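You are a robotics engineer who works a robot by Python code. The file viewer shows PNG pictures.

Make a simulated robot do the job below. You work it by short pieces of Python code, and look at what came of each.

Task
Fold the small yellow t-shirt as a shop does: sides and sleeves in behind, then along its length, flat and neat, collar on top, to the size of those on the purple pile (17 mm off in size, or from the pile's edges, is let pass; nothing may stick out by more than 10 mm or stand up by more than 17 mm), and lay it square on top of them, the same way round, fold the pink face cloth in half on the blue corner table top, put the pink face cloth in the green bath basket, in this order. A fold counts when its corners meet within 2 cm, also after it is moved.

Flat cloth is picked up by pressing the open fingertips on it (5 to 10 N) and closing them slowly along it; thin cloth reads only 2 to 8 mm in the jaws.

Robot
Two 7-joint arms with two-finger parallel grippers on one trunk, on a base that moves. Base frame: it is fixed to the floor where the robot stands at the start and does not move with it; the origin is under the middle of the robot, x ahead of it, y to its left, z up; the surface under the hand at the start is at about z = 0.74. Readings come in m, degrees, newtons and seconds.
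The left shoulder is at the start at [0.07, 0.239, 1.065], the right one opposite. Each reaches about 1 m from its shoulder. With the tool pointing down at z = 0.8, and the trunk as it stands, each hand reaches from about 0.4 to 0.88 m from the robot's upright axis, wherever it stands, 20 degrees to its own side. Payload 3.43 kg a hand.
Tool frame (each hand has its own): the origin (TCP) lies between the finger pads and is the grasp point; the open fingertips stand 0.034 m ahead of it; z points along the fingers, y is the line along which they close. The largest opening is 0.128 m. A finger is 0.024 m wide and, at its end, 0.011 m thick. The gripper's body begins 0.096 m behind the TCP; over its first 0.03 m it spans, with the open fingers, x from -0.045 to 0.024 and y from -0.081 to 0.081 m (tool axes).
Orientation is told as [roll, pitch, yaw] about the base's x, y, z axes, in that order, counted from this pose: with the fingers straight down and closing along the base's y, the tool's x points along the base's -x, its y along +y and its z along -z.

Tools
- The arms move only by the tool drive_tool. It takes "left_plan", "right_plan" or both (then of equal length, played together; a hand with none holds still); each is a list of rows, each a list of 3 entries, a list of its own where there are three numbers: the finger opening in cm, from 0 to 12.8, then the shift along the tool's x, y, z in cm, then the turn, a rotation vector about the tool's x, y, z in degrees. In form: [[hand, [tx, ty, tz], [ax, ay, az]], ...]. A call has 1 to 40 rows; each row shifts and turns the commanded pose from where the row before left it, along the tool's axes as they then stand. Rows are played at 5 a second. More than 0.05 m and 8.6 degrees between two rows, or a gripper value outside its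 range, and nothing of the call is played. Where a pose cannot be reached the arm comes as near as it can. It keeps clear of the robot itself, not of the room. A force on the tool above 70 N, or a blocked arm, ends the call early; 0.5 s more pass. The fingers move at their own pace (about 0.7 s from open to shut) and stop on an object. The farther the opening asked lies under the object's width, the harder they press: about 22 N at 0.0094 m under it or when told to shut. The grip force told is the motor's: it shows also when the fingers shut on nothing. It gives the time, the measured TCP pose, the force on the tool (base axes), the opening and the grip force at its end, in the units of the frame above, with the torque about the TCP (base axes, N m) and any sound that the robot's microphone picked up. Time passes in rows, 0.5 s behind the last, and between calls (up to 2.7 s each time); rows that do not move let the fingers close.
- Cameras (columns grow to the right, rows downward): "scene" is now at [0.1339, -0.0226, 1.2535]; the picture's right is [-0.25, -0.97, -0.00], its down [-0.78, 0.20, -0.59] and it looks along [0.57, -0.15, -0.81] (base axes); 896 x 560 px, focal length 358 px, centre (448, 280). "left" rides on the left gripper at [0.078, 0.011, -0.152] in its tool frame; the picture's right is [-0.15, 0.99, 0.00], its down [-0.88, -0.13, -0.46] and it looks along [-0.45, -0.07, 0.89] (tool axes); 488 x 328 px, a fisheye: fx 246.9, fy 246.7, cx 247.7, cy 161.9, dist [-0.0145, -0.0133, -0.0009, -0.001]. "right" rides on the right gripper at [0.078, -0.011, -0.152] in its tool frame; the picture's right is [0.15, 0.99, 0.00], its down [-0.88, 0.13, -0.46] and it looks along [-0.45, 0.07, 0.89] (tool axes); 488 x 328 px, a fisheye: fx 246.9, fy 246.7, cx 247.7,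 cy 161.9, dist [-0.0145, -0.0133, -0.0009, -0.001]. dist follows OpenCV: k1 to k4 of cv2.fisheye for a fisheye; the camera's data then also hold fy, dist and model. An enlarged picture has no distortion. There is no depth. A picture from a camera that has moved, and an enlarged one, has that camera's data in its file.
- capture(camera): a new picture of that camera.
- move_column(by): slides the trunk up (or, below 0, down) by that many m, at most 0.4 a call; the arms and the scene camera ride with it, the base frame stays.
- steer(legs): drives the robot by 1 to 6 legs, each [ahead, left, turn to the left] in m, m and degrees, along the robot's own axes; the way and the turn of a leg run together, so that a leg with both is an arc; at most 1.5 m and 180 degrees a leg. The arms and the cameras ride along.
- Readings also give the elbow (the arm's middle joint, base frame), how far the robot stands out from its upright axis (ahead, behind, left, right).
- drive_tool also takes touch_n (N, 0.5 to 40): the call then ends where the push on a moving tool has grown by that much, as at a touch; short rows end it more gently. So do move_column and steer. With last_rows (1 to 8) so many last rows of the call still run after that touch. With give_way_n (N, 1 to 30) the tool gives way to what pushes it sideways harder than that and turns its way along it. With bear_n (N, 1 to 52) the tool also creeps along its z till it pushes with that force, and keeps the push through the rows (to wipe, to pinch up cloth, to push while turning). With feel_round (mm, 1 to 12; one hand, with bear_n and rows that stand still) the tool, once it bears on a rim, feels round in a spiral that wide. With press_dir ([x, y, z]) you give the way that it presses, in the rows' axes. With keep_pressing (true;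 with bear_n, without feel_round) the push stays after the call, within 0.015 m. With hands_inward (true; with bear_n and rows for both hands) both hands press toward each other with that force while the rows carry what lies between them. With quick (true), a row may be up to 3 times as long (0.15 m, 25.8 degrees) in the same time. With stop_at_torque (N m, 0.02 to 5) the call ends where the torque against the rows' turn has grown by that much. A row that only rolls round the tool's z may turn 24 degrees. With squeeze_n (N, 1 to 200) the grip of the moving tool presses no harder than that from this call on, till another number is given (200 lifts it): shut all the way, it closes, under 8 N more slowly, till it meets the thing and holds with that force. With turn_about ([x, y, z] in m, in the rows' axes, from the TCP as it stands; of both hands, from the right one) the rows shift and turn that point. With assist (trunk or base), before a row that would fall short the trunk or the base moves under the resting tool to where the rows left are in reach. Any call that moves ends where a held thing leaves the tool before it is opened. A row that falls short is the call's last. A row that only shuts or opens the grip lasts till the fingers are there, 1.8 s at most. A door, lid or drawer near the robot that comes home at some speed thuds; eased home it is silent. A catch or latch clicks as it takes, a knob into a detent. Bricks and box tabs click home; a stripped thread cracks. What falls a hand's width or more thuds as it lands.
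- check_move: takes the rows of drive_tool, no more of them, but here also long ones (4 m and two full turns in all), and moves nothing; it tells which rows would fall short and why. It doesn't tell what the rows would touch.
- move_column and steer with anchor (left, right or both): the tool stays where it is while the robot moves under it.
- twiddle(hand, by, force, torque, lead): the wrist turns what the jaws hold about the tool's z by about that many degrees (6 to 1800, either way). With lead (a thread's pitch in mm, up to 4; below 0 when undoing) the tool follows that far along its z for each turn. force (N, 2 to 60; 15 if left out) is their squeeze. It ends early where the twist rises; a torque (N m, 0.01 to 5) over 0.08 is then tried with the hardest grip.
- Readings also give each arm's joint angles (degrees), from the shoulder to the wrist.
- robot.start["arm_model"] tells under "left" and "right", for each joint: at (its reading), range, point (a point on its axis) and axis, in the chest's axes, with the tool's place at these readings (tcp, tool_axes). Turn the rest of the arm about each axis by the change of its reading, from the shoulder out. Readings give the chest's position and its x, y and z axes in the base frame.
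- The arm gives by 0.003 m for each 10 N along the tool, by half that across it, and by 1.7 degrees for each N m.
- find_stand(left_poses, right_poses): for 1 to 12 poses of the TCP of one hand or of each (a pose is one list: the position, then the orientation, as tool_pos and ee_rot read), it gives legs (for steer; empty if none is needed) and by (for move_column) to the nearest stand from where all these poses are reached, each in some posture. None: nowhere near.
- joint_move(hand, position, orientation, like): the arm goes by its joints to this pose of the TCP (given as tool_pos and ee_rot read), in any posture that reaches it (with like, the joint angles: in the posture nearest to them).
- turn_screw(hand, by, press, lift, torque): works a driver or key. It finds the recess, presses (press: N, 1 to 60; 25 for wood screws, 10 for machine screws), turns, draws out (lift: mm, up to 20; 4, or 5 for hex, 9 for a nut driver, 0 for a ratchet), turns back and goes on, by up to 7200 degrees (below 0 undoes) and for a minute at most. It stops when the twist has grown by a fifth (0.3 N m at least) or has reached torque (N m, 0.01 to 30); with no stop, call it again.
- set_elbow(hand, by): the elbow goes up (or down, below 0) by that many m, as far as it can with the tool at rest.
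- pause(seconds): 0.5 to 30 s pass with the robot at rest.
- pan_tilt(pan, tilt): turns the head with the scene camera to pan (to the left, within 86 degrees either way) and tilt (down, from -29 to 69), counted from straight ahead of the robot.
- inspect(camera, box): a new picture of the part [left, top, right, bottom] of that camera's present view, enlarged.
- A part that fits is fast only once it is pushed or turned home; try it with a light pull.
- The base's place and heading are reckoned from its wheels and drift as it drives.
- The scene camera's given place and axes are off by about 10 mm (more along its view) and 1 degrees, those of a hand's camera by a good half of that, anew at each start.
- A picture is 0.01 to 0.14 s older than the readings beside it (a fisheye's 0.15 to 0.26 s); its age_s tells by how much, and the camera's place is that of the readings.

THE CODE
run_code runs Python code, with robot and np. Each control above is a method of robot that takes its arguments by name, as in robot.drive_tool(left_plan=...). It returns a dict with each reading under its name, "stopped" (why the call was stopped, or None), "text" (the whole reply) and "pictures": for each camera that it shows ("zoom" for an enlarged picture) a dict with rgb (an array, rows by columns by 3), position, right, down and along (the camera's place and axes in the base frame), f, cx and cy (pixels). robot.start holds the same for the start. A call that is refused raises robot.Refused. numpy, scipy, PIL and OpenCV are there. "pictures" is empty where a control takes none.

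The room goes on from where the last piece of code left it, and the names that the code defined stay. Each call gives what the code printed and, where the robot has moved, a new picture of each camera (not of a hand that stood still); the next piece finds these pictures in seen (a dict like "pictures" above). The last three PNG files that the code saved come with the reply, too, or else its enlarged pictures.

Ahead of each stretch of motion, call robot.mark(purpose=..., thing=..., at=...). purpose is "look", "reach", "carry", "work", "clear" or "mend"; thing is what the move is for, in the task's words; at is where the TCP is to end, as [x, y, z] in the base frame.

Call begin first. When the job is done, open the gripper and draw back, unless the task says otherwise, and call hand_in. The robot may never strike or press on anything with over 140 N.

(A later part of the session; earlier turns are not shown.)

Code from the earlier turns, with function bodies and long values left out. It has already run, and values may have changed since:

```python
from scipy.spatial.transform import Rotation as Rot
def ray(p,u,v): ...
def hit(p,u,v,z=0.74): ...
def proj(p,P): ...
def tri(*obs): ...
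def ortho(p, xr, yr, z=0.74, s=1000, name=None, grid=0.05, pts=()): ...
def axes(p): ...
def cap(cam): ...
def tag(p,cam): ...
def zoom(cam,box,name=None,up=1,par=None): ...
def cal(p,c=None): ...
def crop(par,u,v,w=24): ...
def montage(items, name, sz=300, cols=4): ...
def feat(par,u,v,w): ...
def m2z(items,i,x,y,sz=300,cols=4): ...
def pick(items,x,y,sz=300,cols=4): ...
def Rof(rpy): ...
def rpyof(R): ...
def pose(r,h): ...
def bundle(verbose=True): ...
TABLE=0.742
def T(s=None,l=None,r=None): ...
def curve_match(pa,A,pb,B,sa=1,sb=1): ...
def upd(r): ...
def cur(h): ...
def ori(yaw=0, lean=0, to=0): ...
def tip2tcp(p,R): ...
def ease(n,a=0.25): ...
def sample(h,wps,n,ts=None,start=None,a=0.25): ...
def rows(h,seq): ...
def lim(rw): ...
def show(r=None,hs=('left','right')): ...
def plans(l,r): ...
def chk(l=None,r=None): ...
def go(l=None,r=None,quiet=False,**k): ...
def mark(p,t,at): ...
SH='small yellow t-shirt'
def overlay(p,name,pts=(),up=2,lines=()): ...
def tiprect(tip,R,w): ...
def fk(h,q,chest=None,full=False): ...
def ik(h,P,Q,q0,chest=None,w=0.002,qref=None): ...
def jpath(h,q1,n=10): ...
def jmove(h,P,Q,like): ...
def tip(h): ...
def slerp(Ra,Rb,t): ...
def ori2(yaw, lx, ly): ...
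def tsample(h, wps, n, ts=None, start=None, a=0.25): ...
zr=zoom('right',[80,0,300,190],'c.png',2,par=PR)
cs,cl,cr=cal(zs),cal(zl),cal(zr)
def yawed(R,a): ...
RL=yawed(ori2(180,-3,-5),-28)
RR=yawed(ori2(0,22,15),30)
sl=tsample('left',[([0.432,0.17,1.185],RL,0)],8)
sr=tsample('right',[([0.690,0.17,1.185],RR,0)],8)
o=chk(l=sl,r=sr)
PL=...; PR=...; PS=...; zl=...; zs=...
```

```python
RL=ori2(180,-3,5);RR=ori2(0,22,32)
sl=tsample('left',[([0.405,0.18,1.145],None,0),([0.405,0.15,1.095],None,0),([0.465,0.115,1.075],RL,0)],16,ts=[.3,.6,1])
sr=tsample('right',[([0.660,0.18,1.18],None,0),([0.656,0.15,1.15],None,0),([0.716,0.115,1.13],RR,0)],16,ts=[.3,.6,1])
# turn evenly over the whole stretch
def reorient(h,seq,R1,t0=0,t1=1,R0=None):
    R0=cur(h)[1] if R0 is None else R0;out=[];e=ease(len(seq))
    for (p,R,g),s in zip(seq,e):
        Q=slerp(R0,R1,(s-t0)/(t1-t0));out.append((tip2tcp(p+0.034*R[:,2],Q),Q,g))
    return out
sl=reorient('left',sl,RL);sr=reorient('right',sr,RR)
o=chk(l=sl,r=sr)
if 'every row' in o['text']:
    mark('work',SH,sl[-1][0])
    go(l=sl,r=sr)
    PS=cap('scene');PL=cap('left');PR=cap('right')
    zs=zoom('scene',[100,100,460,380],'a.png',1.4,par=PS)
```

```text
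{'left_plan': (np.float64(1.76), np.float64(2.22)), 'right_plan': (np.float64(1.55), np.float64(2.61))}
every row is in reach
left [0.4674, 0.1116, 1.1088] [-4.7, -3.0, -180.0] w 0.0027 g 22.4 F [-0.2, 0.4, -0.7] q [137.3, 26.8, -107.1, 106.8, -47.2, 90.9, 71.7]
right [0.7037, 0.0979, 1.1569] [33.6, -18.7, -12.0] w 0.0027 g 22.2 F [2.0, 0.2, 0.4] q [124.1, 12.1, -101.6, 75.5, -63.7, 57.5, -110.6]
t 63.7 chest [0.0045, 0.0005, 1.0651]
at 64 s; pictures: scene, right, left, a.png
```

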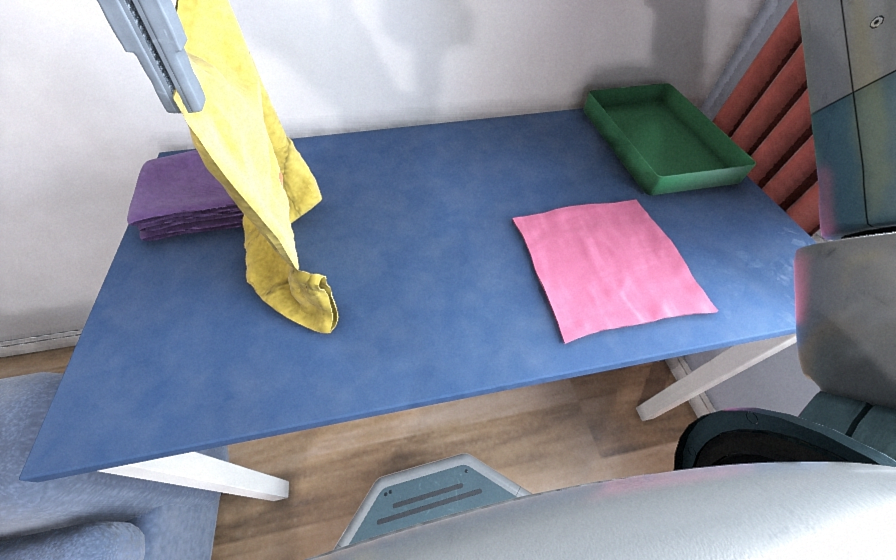

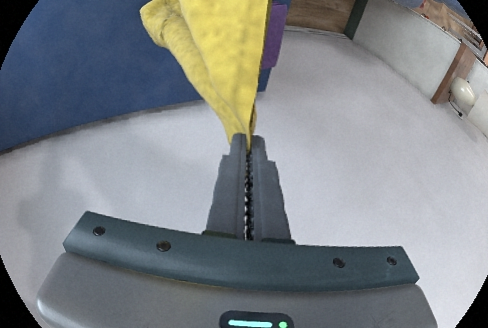

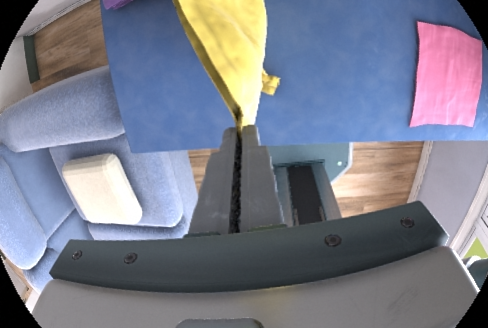

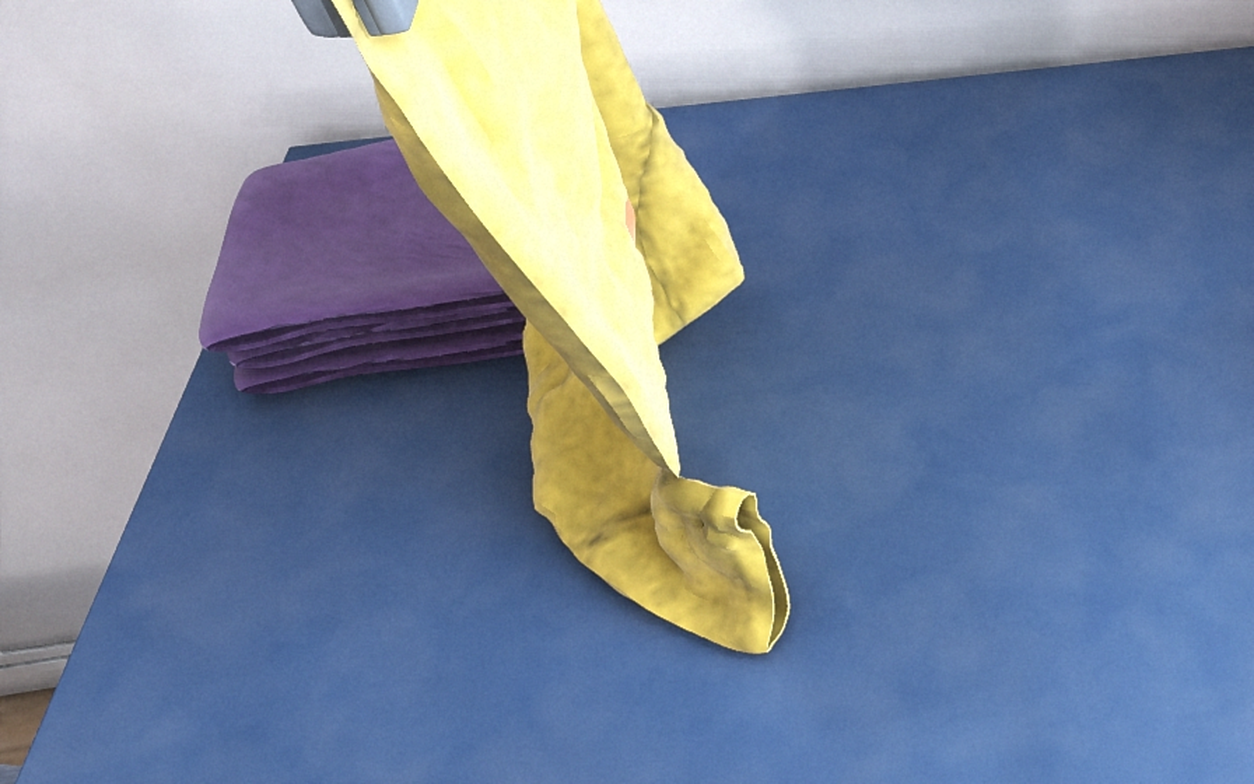

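```python
zr=zoom('right',[120,0,280,140],'c.png',2,par=PR)
zl=zoom('left',[235,45,305,115],'b.png',2,par=PL)
cs=cal(zs)
for n,(u,v) in dict(neartip=(765,652),nearsh=(580,560),sh2=(535,508),col=(527,325),fartip=(744,277),farsh=(660,345)).items(): print(n,hit(cs,u/1.4,v/1.4,TABLE+.003))
```

```text
neartip [0.4149 0.0886 0.745 ]
nearsh [0.501  0.1872 0.745 ]
sh2 [0.5456 0.2141 0.745 ]
col [0.706  0.2278 0.745 ]
fartip [0.7177 0.082  0.745 ]
farsh [0.6642 0.1405 0.745 ]
at 66 s; pictures: c.png, b.png
```

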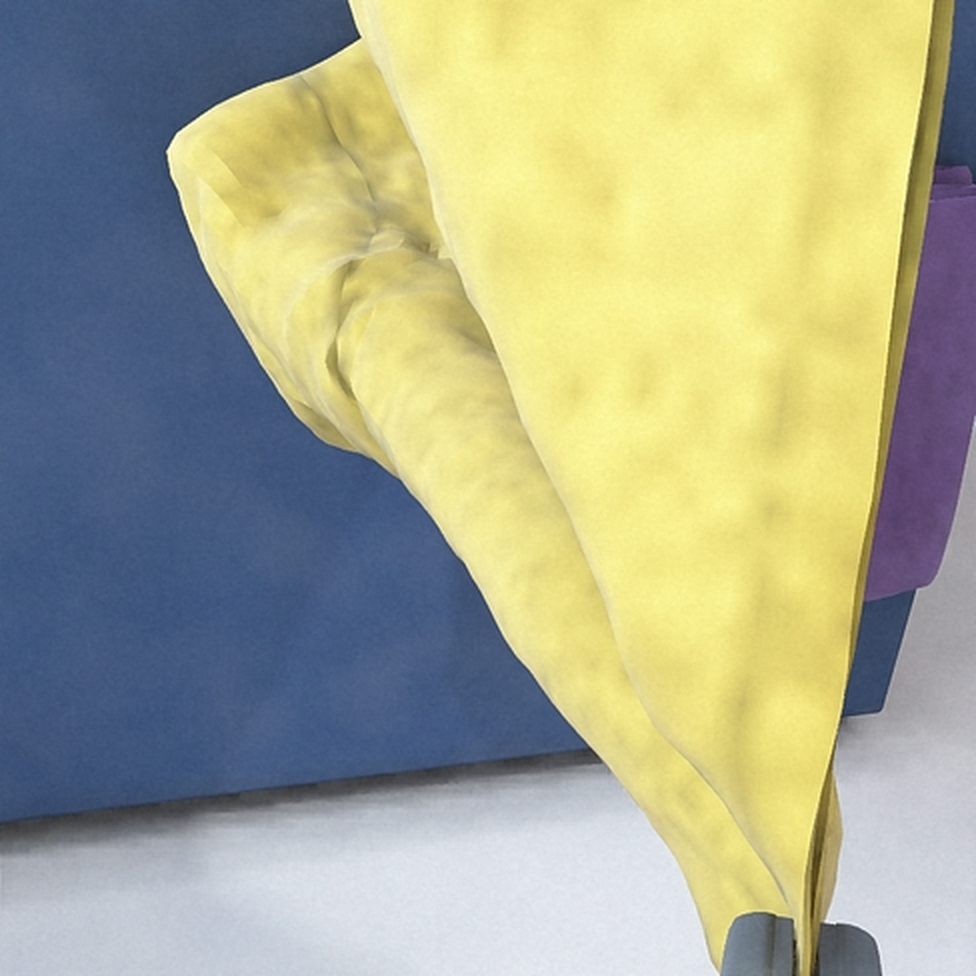

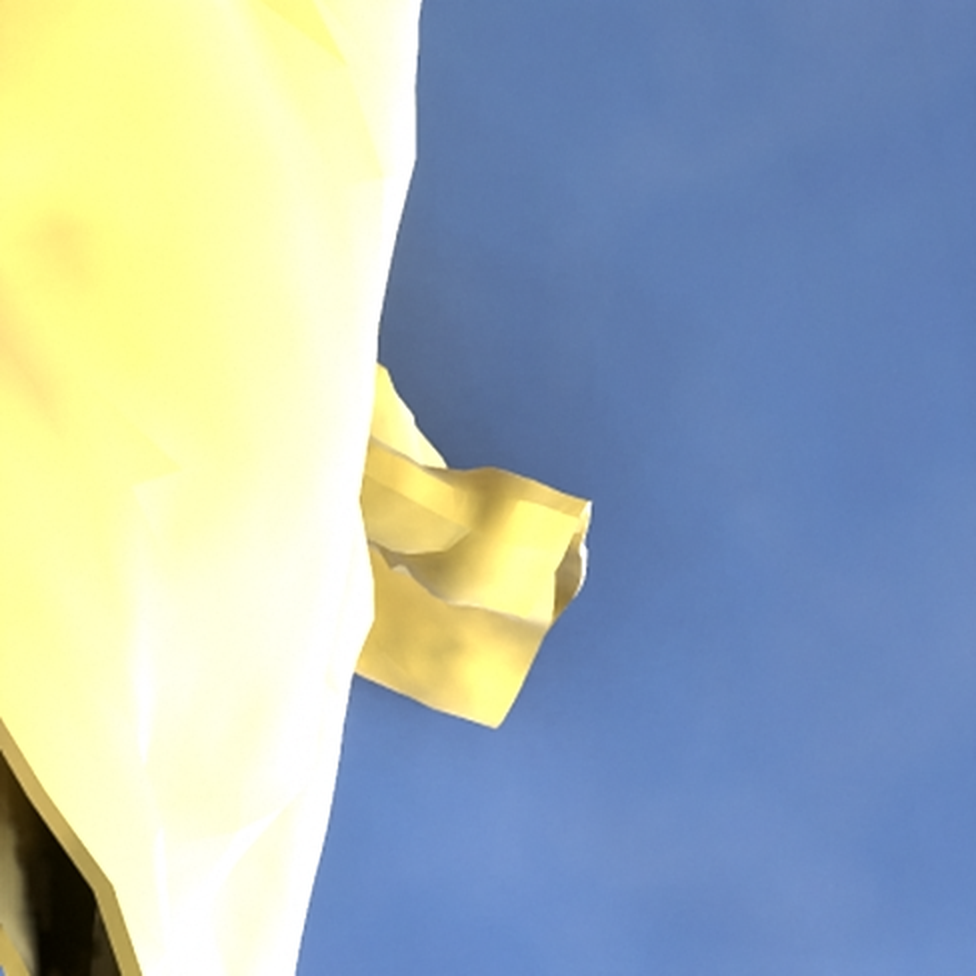

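```python
cs,cl,cr=cal(zs),cal(zl),cal(zr)
print('far tip',tri((cs,744/1.4,277/1.4),(cr,170/2,145/2)))
print('far armpit',tri((cs,652/1.4,108/1.4),(cr,385/2,465/2)))
print('near tip',tri((cs,768/1.4,652/1.4),(cl,497/2,727/2)))
print('near underarm end',tri((cs,755/1.4,493/1.4),(cl,590/2,502/2)))
print('near armpit',tri((cs,680/1.4,477/1.4),(cl,370/2,470/2)))
```

```text
far tip (array([0.6775, 0.0761, 0.7788]), [0.0011, 0.0011])
far armpit (array([0.7353, 0.1052, 0.8712]), [0.0037, 0.0037])
near tip (array([0.4115, 0.0866, 0.7499]), [0.0006, 0.0006])
near underarm end (array([0.4612, 0.0703, 0.8239]), [0.0006, 0.0006])
near armpit (array([0.4715, 0.1014, 0.8356]), [0.0012, 0.0012])
at 66 s; pictures: none, as the robot has not moved
```

```python
show()
RL=ori2(180,-3,25);RR=ori2(0,22,40)
ts=[.22,.48,.75,1]
sl=tsample('left',[([0.478,0.02,1.005],None,0),([0.484,-0.075,0.932],None,0),([0.486,-0.155,0.845],None,0),([0.486,-0.218,0.758],None,0)],24,ts=ts)
sr=tsample('right',[([0.730,0.02,1.035],None,0),([0.740,-0.075,0.940],None,0),([0.745,-0.155,0.850],None,0),([0.746,-0.218,0.764],None,0)],24,ts=ts)
sl=reorient('left',sl,RL);sr=reorient('right',sr,RR)
o=chk(l=sl,r=sr)
```

```text
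left [0.4674, 0.1116, 1.1088] [-4.7, -3.0, -180.0] w 0.0027 g 22.4 F [-0.2, 0.4, -0.7] q [137.3, 26.8, -107.1, 106.8, -47.2, 90.9, 71.7]
right [0.7037, 0.0979, 1.1569] [33.6, -18.7, -12.0] w 0.0027 g 22.2 F [2.0, 0.2, 0.4] q [124.1, 12.1, -101.6, 75.5, -63.7, 57.5, -110.6]
t 63.7 chest [0.0045, 0.0005, 1.0651]
{'left_plan': (np.float64(2.68), np.float64(1.03)), 'right_plan': (np.float64(3.01), np.float64(0.43))}
left hand would fall short: row 20, 21, 22, 23, 24 (row 20: joint 2, 6 at its end (1 is at the shoulder); short by 0.005 m and 0.0 degrees; no clear posture reaches the last pose from here; it does with the base -0.071 m ahead and -0.071 to the left; it does with the tool turned by [-11.0, -10.0, -4.0] degrees about the base axes; with assist the robot looks for a place from which the rows are in reach)
at 66 s; pictures: scene
```

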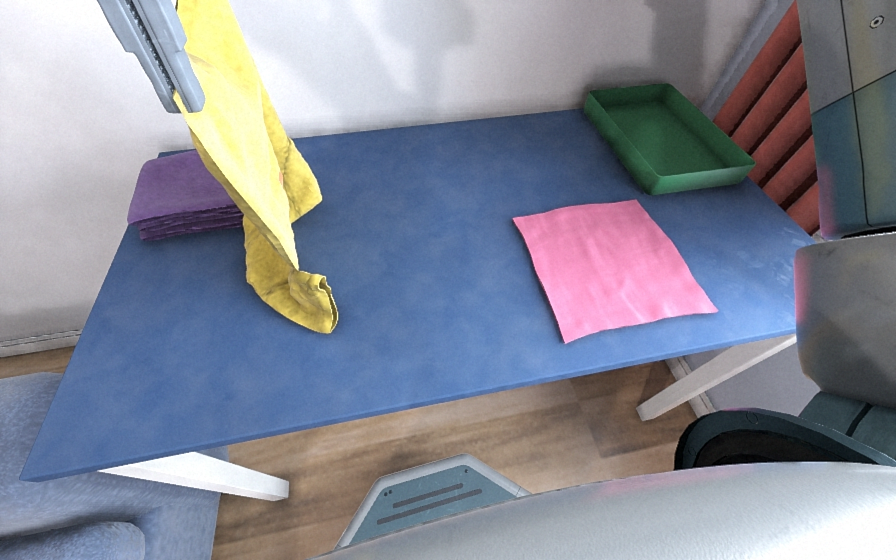

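```python
RL=ori2(180,5,8)
sl=tsample('left',[([0.478,0.02,1.005],None,0),([0.484,-0.075,0.932],None,0),([0.486,-0.155,0.845],None,0),([0.487,-0.220,0.756],None,0)],24,ts=ts)
sl=reorient('left',sl,RL)
o=chk(l=sl,r=sr)
if 'every row' in o['text']:
    mark('work',SH,sl[-1][0])
    go(l=sl,r=sr)
    PS=cap('scene');PL=cap('left');PR=cap('right')
    zs=zoom('scene',[200,120,560,360],'a.png',1.4,par=PS)
```

```text
{'left_plan': (np.float64(2.63), np.float64(0.44)), 'right_plan': (np.float64(3.01), np.float64(0.43))}
every row is in reach
left [0.485, -0.2235, 0.7889] [-8.4, 4.9, 179.5] w 0.0027 g 22.6 F [0.0, -0.3, 0.5] q [105.1, -21.2, -113.2, 79.8, -74.1, 74.0, 95.0]
right [0.7346, -0.2366, 0.7877] [42.5, -16.5, -14.5] w 0.0027 g 21.5 F [3.0, 0.6, 1.8] q [87.6, 50.6, -103.0, 88.2, -65.7, 34.5, -150.0]
t 72.3 chest [0.0046, -0.0026, 1.0651]
at 72 s; pictures: scene, right, left, a.png
```

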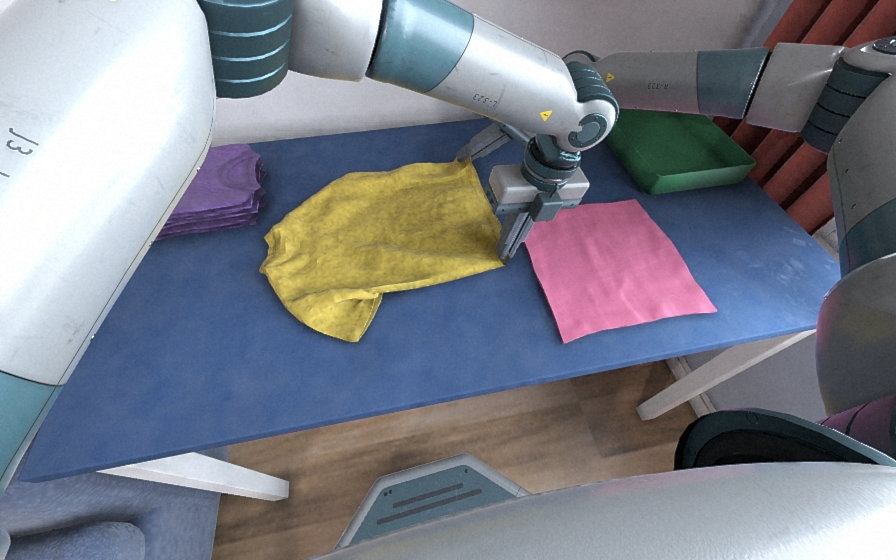

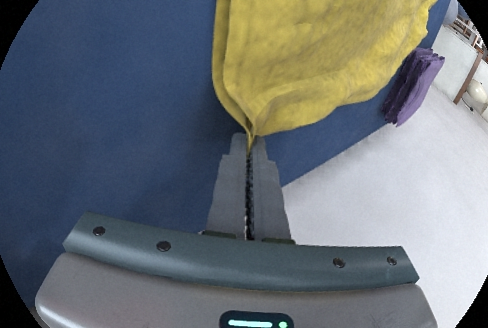

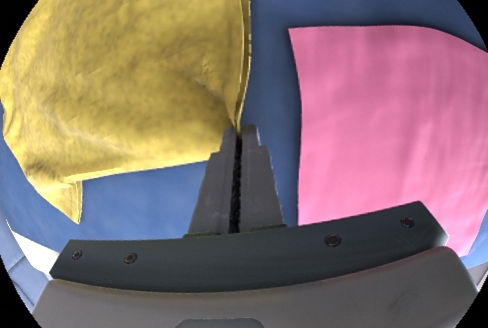

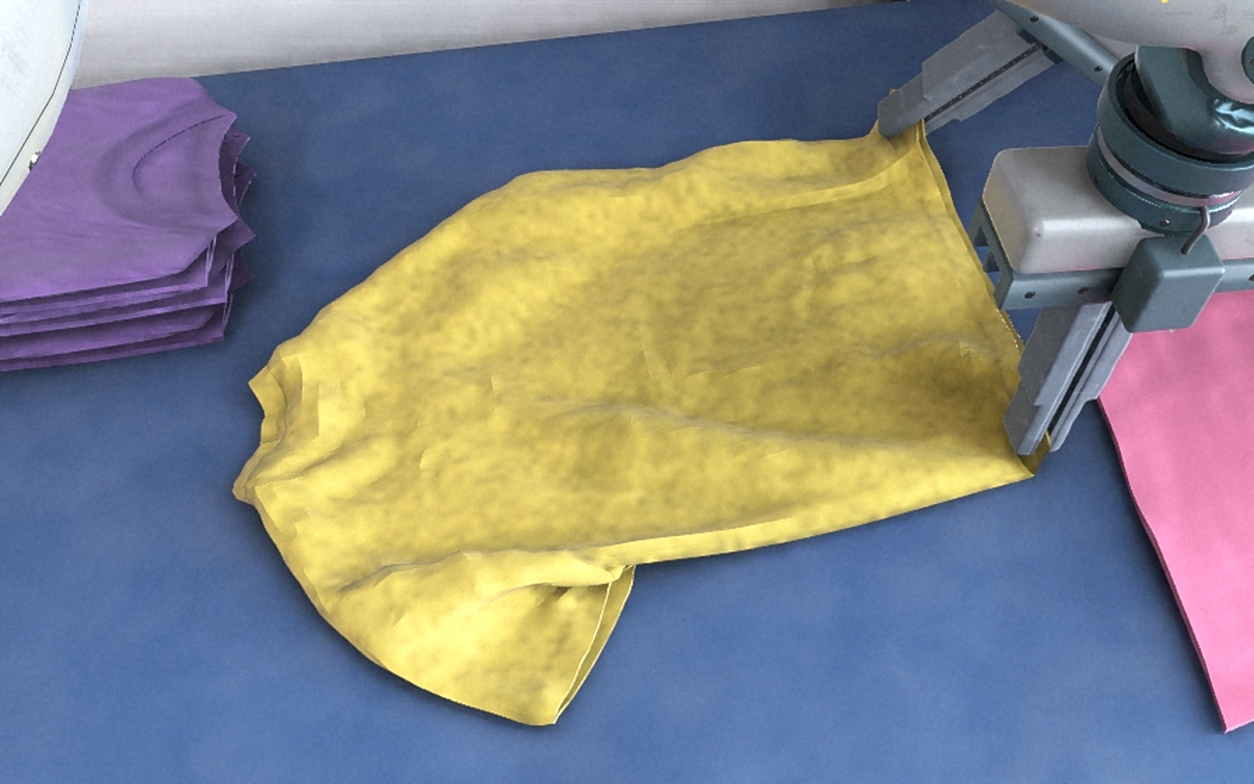

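```python
ortho(cal(zs),(0.34,0.88),(-0.30,0.28),z=TABLE+.006,s=2000,name='a.png',grid=0.05);
zr=zoom('right',[300,0,460,140],'c.png',2,par=PR)
```

```text
at 72 s; pictures: a.png, c.png
```

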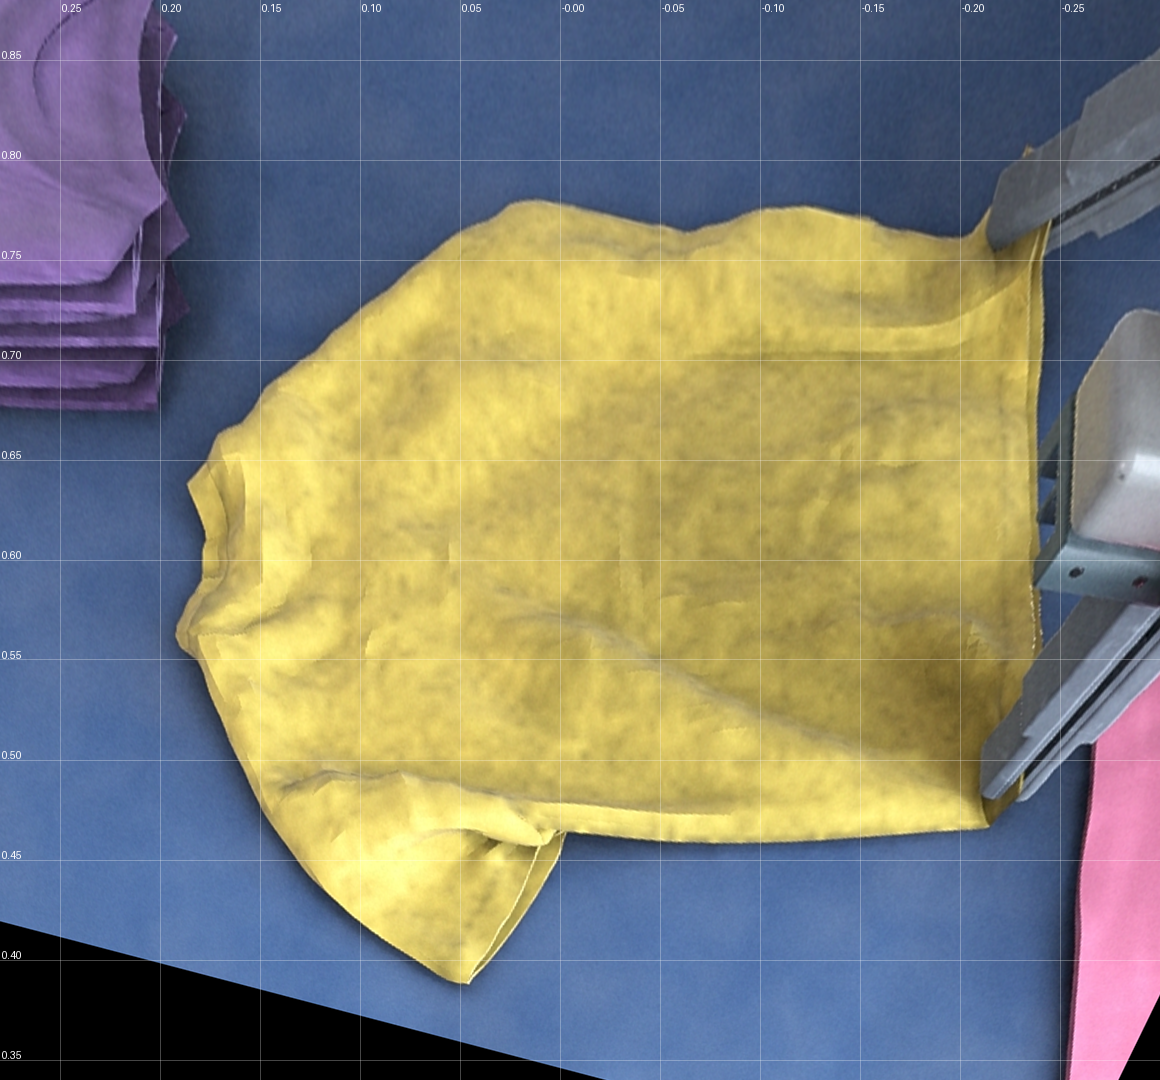

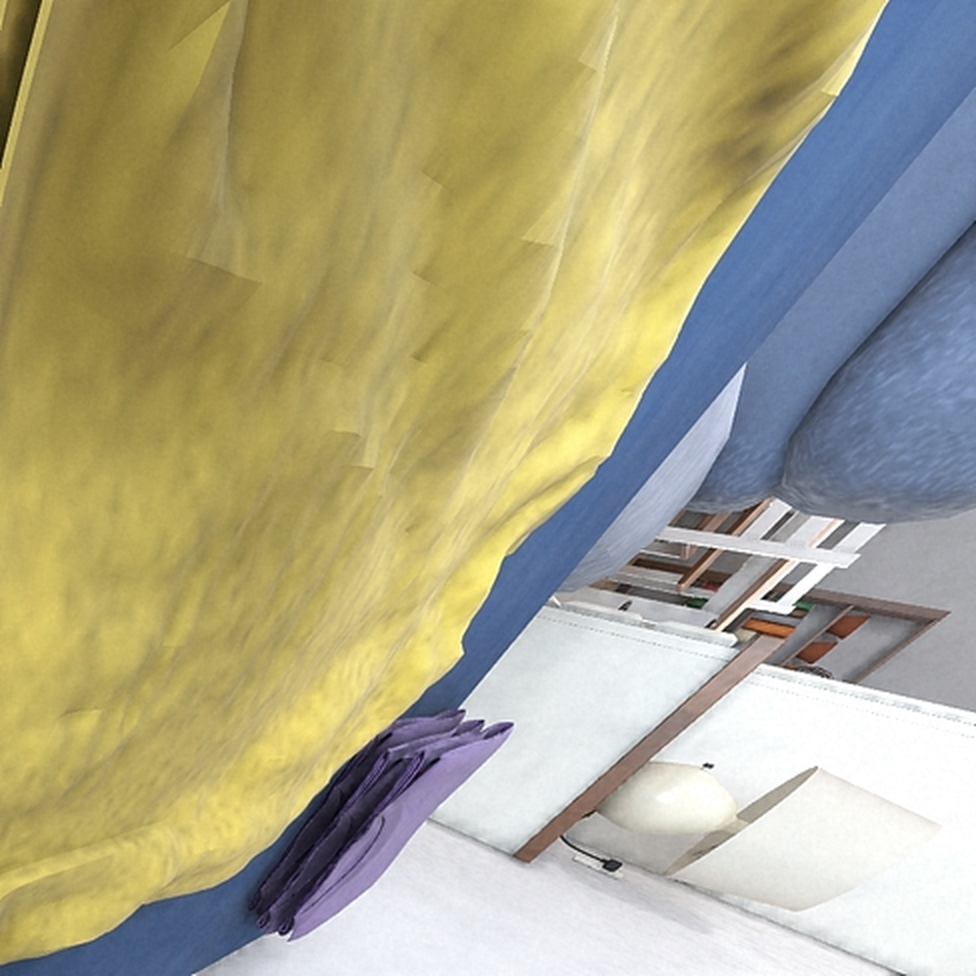

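```python
tl,tr=tip('left'),tip('right');RL0,RR0=cur('left')[1],cur('right')[1]
RLc=ori(125,0,0);RRs=ori(-90,8,0)
sl=[(cur('left')[0],RL0,1.8),(cur('left')[0]+[0,-0.003,0.002],RL0,1.8)]
sl+=tsample('left',[(tl+[0,-0.014,0.018],RL0,1.8),(tl+[0.01,0.0,0.07],None,2.5),([0.62,-0.02,0.85],ori(150),4),([0.722,0.075,0.82],RLc,4.2)],18,ts=[.14,.3,.7,1],start=sl[-1])
sr=[(cur('right')[0],RR0,1.6),(cur('right')[0]+[0,-0.002,0.001],RR0,1.8)]
sr+=tsample('right',[(tr-0.03*RR0[:,2]+[0,-0.012,0],RR0,1.8),(tr+[-0.01,-0.06,0.07],slerp(RR0,RRs,.2),3),([0.745,-0.235,0.85],RRs,4)],18,ts=[.18,.35,1],start=sr[-1])
o=chk(l=sl,r=sr)
if 'every row' in o['text']:
    mark('reach',SH,tip2tcp([0.722,0.075,0.745],RLc))
    go(l=sl,r=sr)
    PS=cap('scene');PL=cap('left');PR=cap('right')
    zs=zoom('scene',[200,120,560,360],'a.png',1.4,par=PS)
    zl=zoom('left',[130,0,370,220],'b.png',2,par=PL)
```

```text
{'left_plan': (np.float64(5.01), np.float64(5.65)), 'right_plan': (np.float64(2.87), np.float64(7.32))}
every row is in reach
Traceback (most recent call last):
  File "code48", line 11, in <module>
    go(l=sl,r=sr)
    ~~^^^^^^^^^^^
  File "code12", line 49, in go
    o=upd(robot.drive_tool(**plans(l,r),**k))
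          ~~~~~~~~~~~~~~~~^^^^^^^^^^^^^^^^^^
Refused: row 12 steps farther than a row can; nothing moved
at 72 s; pictures: scene
```

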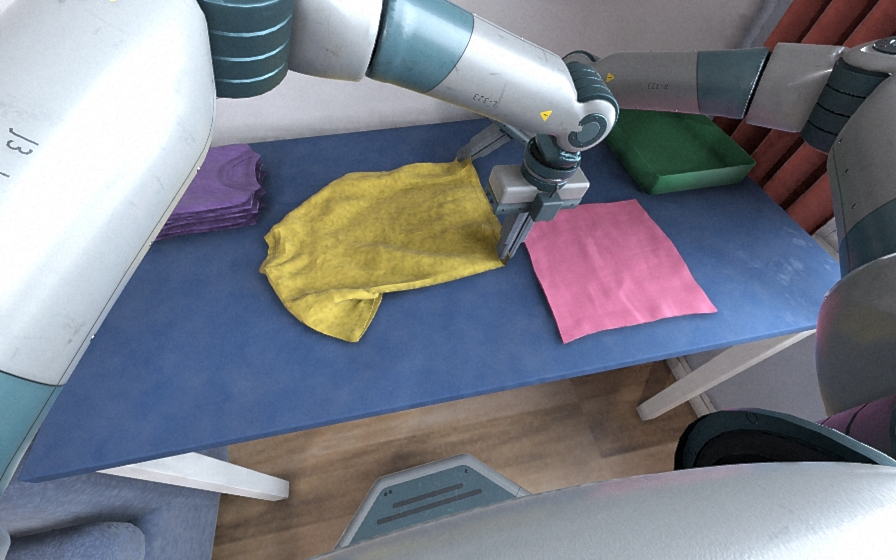

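```python
sl=[(cur('left')[0],RL0,1.8),(cur('left')[0]+[0,-0.003,0.002],RL0,1.8)]
sl+=tsample('left',[(tl+[0,-0.014,0.018],RL0,1.8),(tl+[0.01,0.0,0.07],None,2.5),([0.62,-0.02,0.85],ori(150),4),([0.722,0.075,0.82],RLc,4.2)],21,ts=[.12,.26,.7,1],start=sl[-1])
sr=[(cur('right')[0],RR0,1.6),(cur('right')[0]+[0,-0.002,0.001],RR0,1.8)]
sr+=tsample('right',[(tr-0.03*RR0[:,2]+[0,-0.012,0],RR0,1.8),(tr+[-0.01,-0.06,0.07],slerp(RR0,RRs,.2),3),([0.745,-0.235,0.85],RRs,4)],21,ts=[.16,.33,1],start=sr[-1])
def ok(l=None,r=None):
    kw=plans(l,r);L={k:lim(v) for k,v in kw.items()};o=robot.check_move(**kw);print(L,o['text'])
    return 'every row' in o['text'] and all(a<4.98 and b<8.55 for a,b in L.values())
if ok(sl,sr):
    mark('reach',SH,tip2tcp([0.722,0.075,0.745],RLc))
    go(l=sl,r=sr)
    PS=cap('scene');PL=cap('left');PR=cap('right')
    zs=zoom('scene',[200,120,560,360],'a.png',1.4,par=PS)
    zl=zoom('left',[130,0,370,220],'b.png',2,par=PL)
```

```text
{'left_plan': (np.float64(3.82), np.float64(4.84)), 'right_plan': (np.float64(2.39), np.float64(6.08))} every row is in reach
left [0.7226, 0.0744, 0.8536] [0.2, 0.4, 125.1] w 0.0398 g 0.0 F [-0.5, 0.3, 0.0] q [100.0, 15.3, -104.4, 69.7, -76.9, 81.9, -2.6]
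right [0.7401, -0.234, 0.8833] [8.0, -0.1, -90.0] w 0.04 g 0.1 F [-0.1, -0.5, 0.2] q [113.1, 29.0, -123.4, 79.2, -71.2, 67.8, -47.5]
t 78.5 chest [0.0055, -0.0006, 1.0648]
at 78 s; pictures: scene, right, left, a.png, b.png
```

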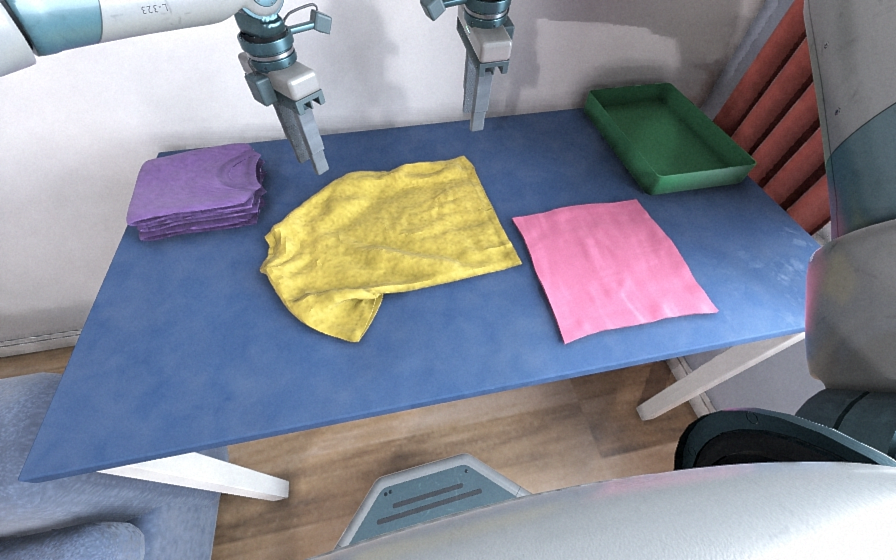

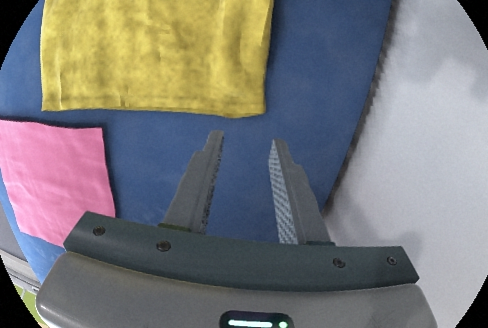

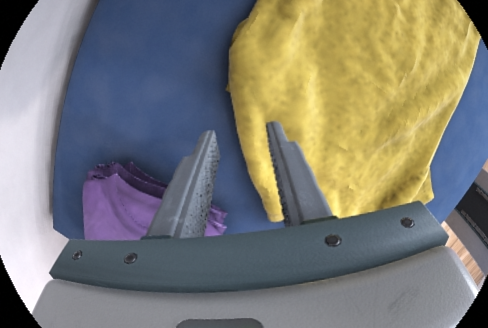

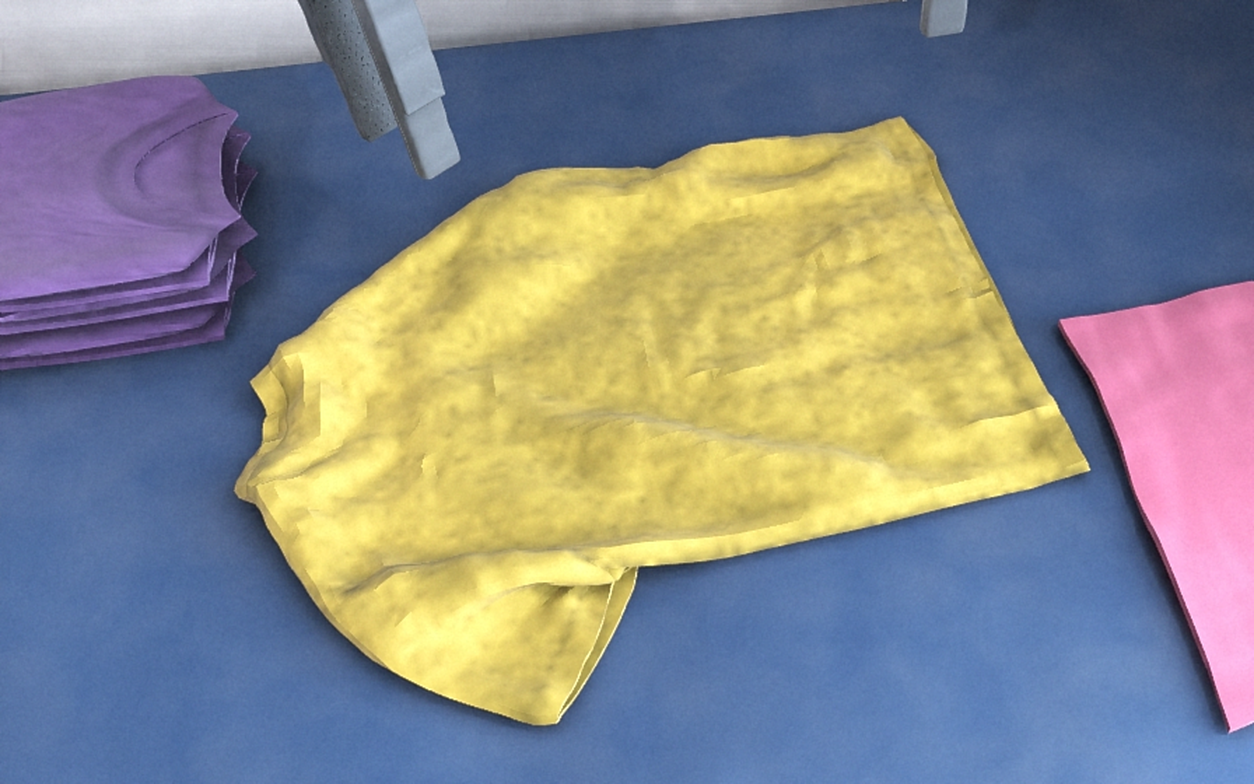

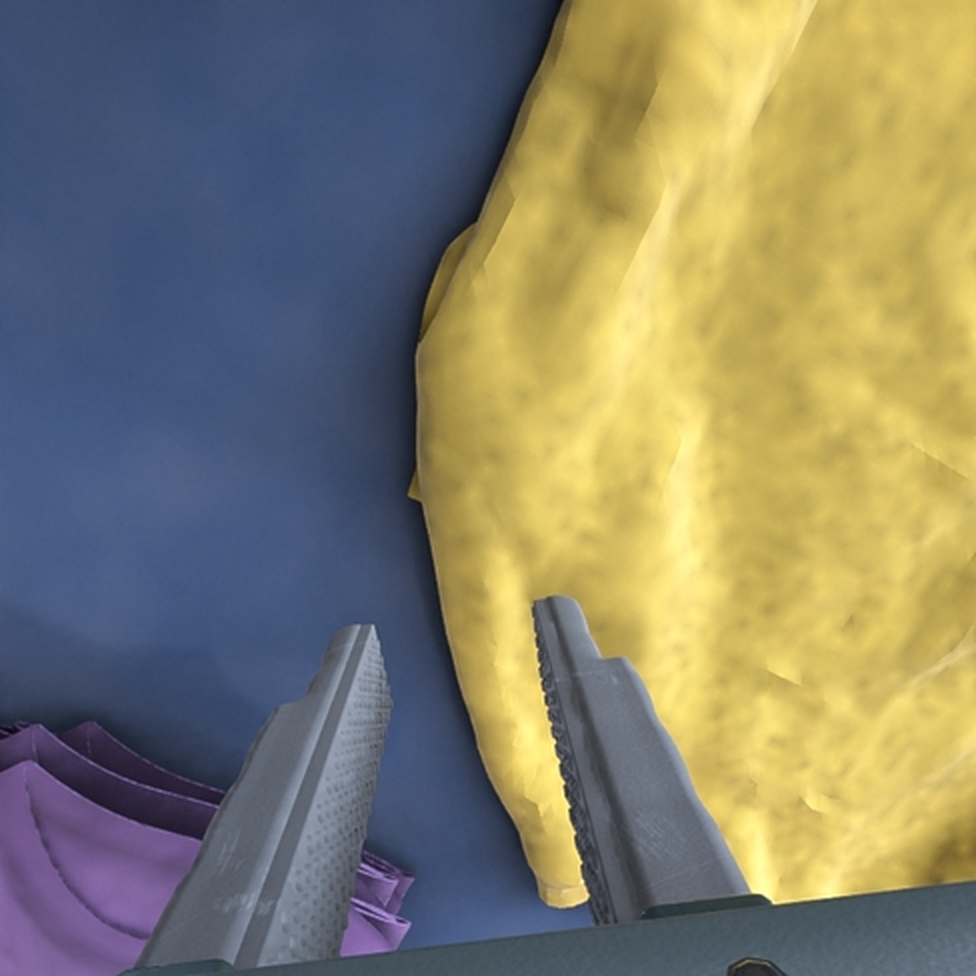

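```python
zl2=zoom('left',[195,35,285,125],'a.png',2,par=PL)
zr=zoom('right',[215,0,305,70],'b.png',2,par=PR)
ortho(cal(PL),(0.62,0.84),(-0.10,0.20),z=TABLE+.008,s=3200,name='c.png',grid=0.02);
print(hit(cal(zl),410/2,497/2,TABLE+.002),hit(cal(zl),470/2,228/2,TABLE+.002))
```

```text
[0.7503 0.0572 0.744 ] [ 0.7659 -0.02    0.744 ]
at 78 s; pictures: a.png, b.png, c.png
```

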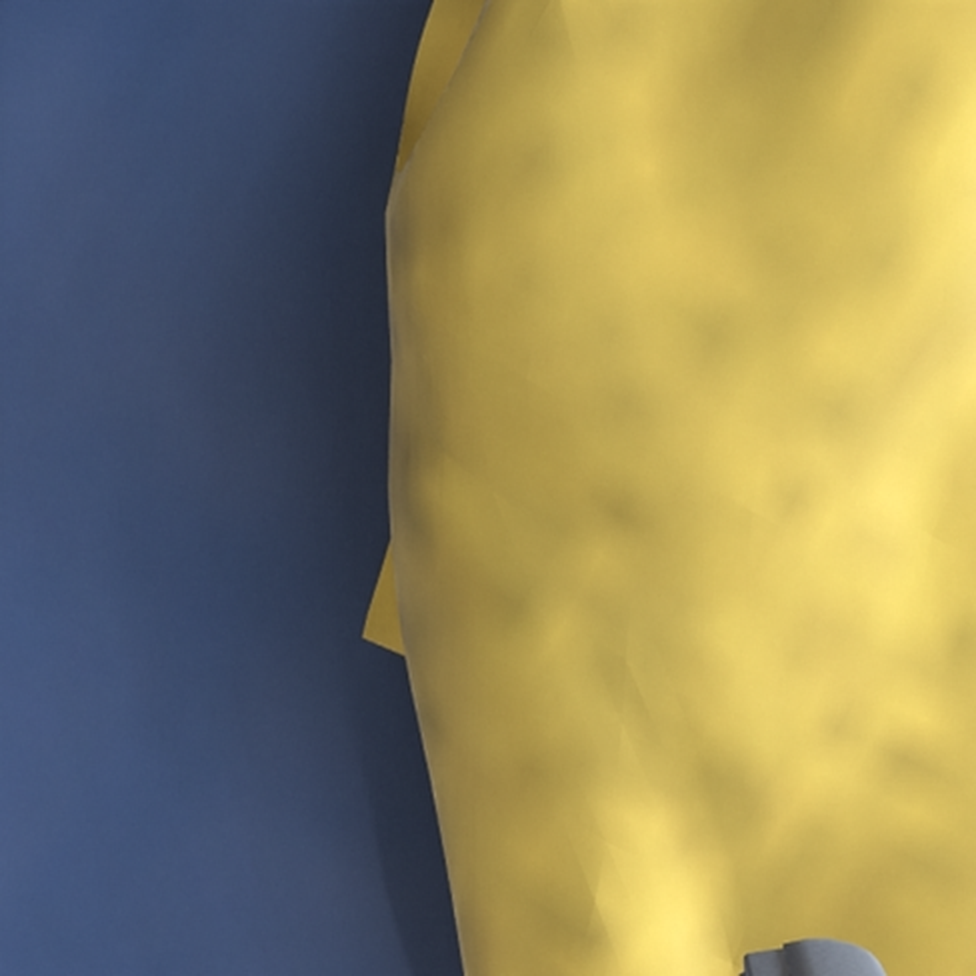

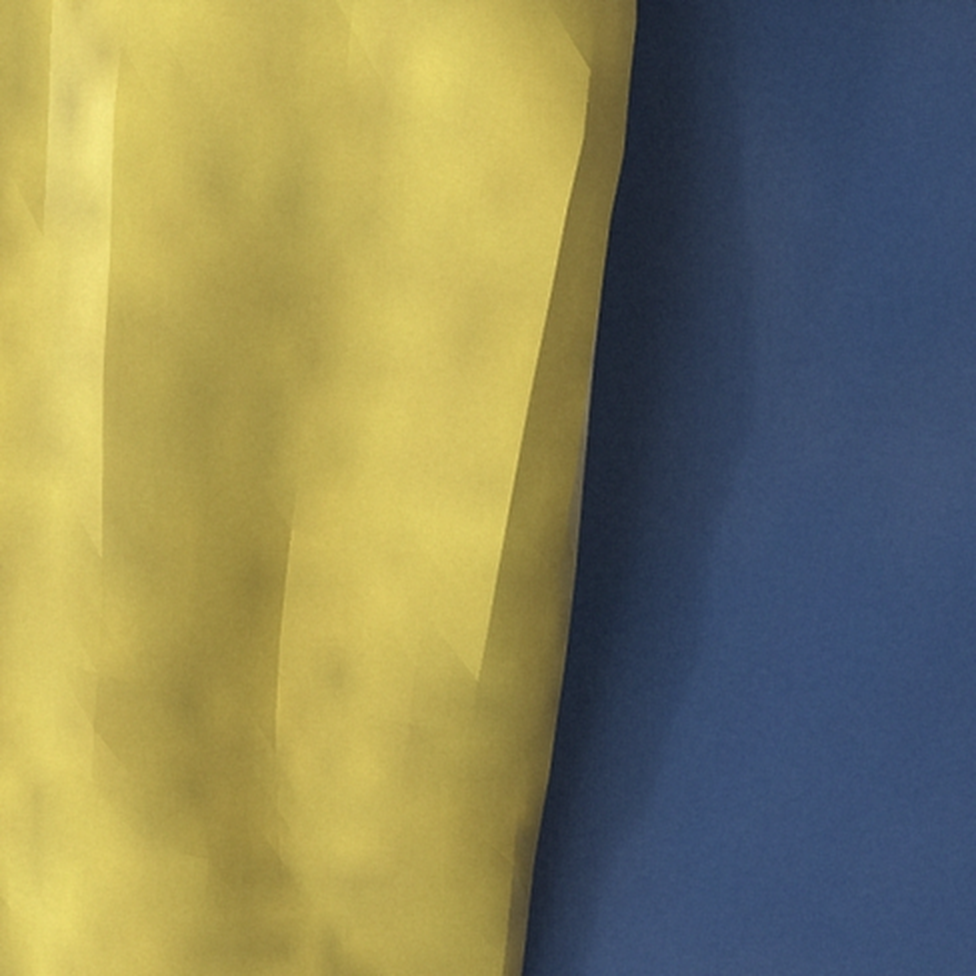

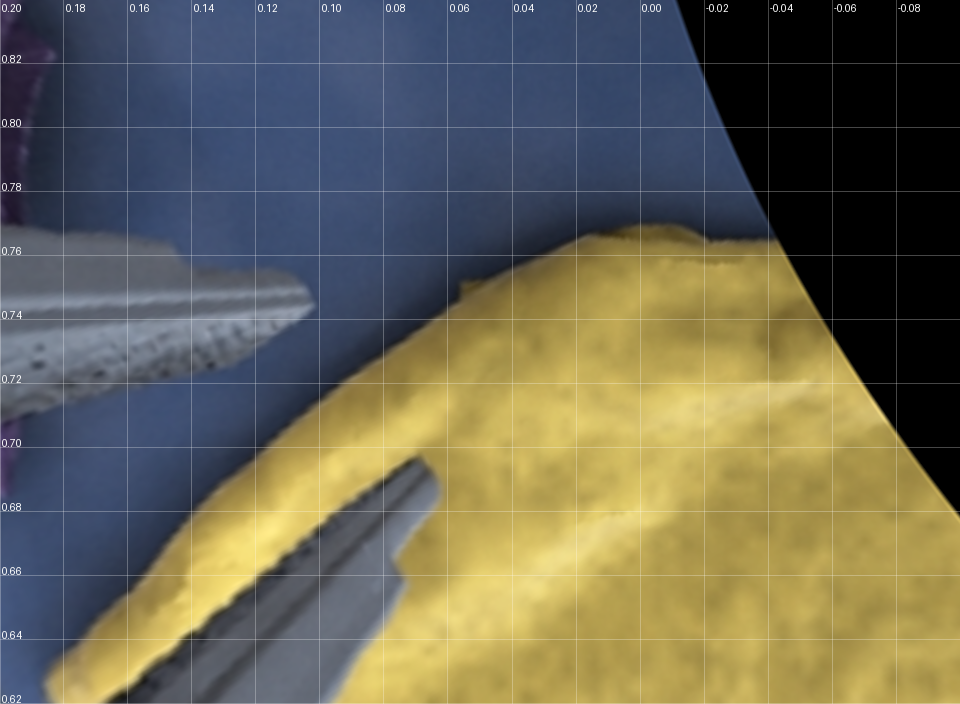

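```python
n=np.array([np.cos(np.radians(20)),np.sin(np.radians(20)),0]);E=np.array([0.7557,0.040,0])
RLc=ori(110);Z=lambda z:np.array([0,0,z])
sl=tsample('left',[(E+0.031*n+Z(0.775),RLc,3.0),(E+0.027*n+Z(0.753),RLc,3.0),(E+0.003*n+Z(0.7495),RLc,3.0)],12,ts=[.45,.65,1])
if ok(sl):
    mark('reach',SH,sl[-1][0])
    go(l=sl)
    PL=cap('left');zl=zoom('left',[170,50,330,210],'b.png',2,par=PL)
    print(tip('left'))
```

```text
{'left_plan': (np.float64(2.12), np.float64(3.41))} every row is in reach
left [0.7585, 0.0405, 0.7833] [-0.1, -0.4, 109.8] w 0.0315 g 0.1 F [0.1, 0.7, 0.2] q [92.6, 6.5, -104.6, 53.7, -79.8, 80.1, -24.2]
t 81.3 chest [0.0056, -0.0009, 1.0648]
[0.7585 0.0407 0.7493]
at 81 s; pictures: scene, left, b.png
```

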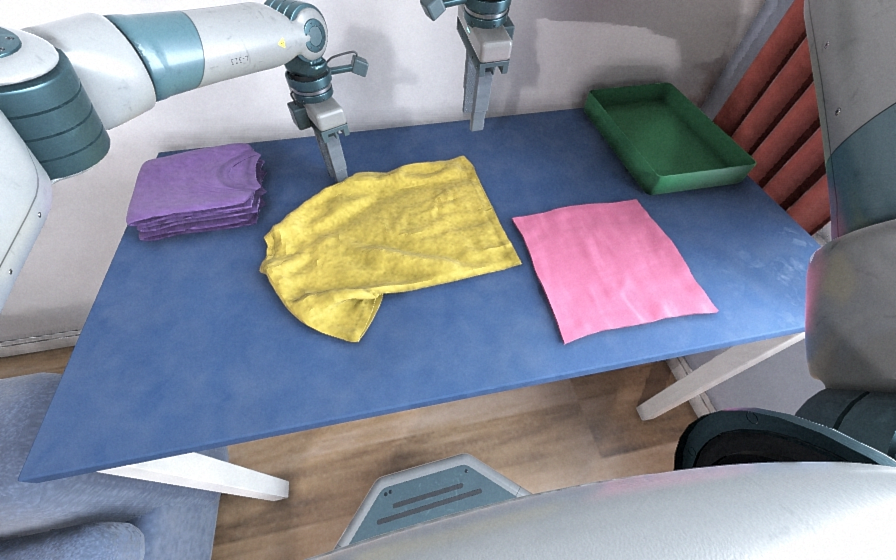

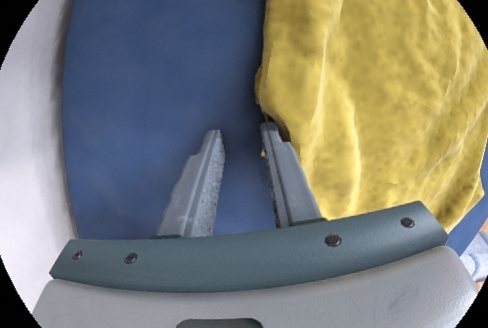

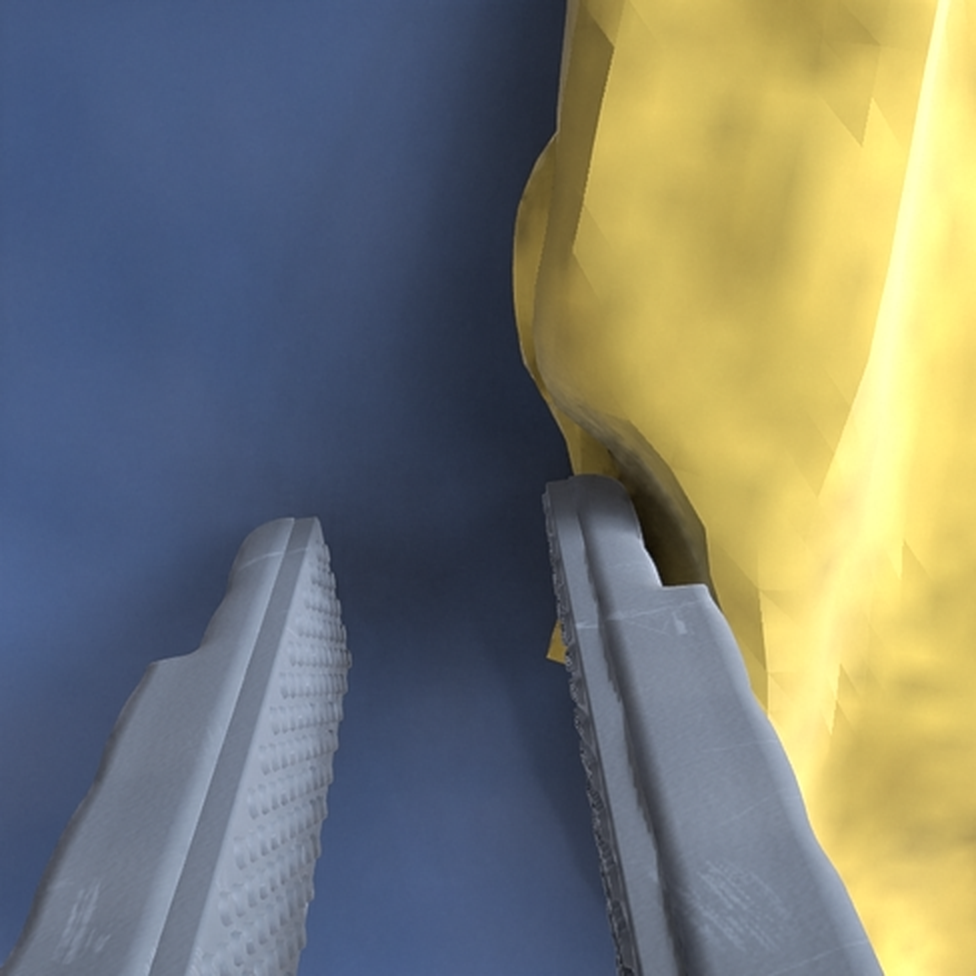

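```python
p,R=cur('left')
n2=np.array([np.cos(np.radians(15)),np.sin(np.radians(15)),0])
sl=[(p-0.002*n,R,3.0)]*5+[(p-0.002*n+n2*0.062*s,R,3.0) for s in ease(8)]
mark('work',SH,sl[-1][0])
o=go(l=sl,bear_n=6)
print(o['text'][:600]);print(tip('left'))
PL=cap('left');zl=zoom('left',[170,30,370,230],'b.png',2,par=PL)
PS=cap('scene');zs=zoom('scene',[200,110,560,350],'a.png',1.4,par=PS)
```

```text
left [0.8161, 0.0554, 0.7777] [0.2, 0.0, 109.9] w 0.0293 g 1.2 F [-2.4, -0.7, 5.2] q [88.2, -6.1, -102.9, 17.9, -78.3, 84.3, -46.5]
t 84.4 chest [0.0049, -0.0012, 1.0648]
time: 84.4
left_tool_pos: [0.8161, 0.0554, 0.7777]
left_ee_rot: [0.2, 0.0, 109.9]
left_contact_force: [-2.4, -0.7, 5.2]
left_ft_torque: [-0.02, 0.04, 0.01]
left_gripper_width: 0.0293
left_grasp_force: 1.2
left_joint angles: [88.2, -6.1, -102.9, 17.9, -78.3, 84.3, -46.5]
left_elbow: [0.492, 0.162, 1.044]
right_tool_pos: [0.7398, -0.2344, 0.8835]
right_ee_rot: [8.0, -0.1, -90.0]
right_contact_force: [0.1, -0.5, 0.6]
right_ft_torque: [0.13, 0.04, 0.02]
right_gripper_width: 0.04
right_grasp_force: 0.0
right_joint angles: [113.1, 29.0, -123.4, 79.1, -71.2, 67.8, -47.5]
right_elbow: [0.434, -0.423, 
[0.816  0.0554 0.7437]
at 85 s; pictures: scene, left, b.png, a.png
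```

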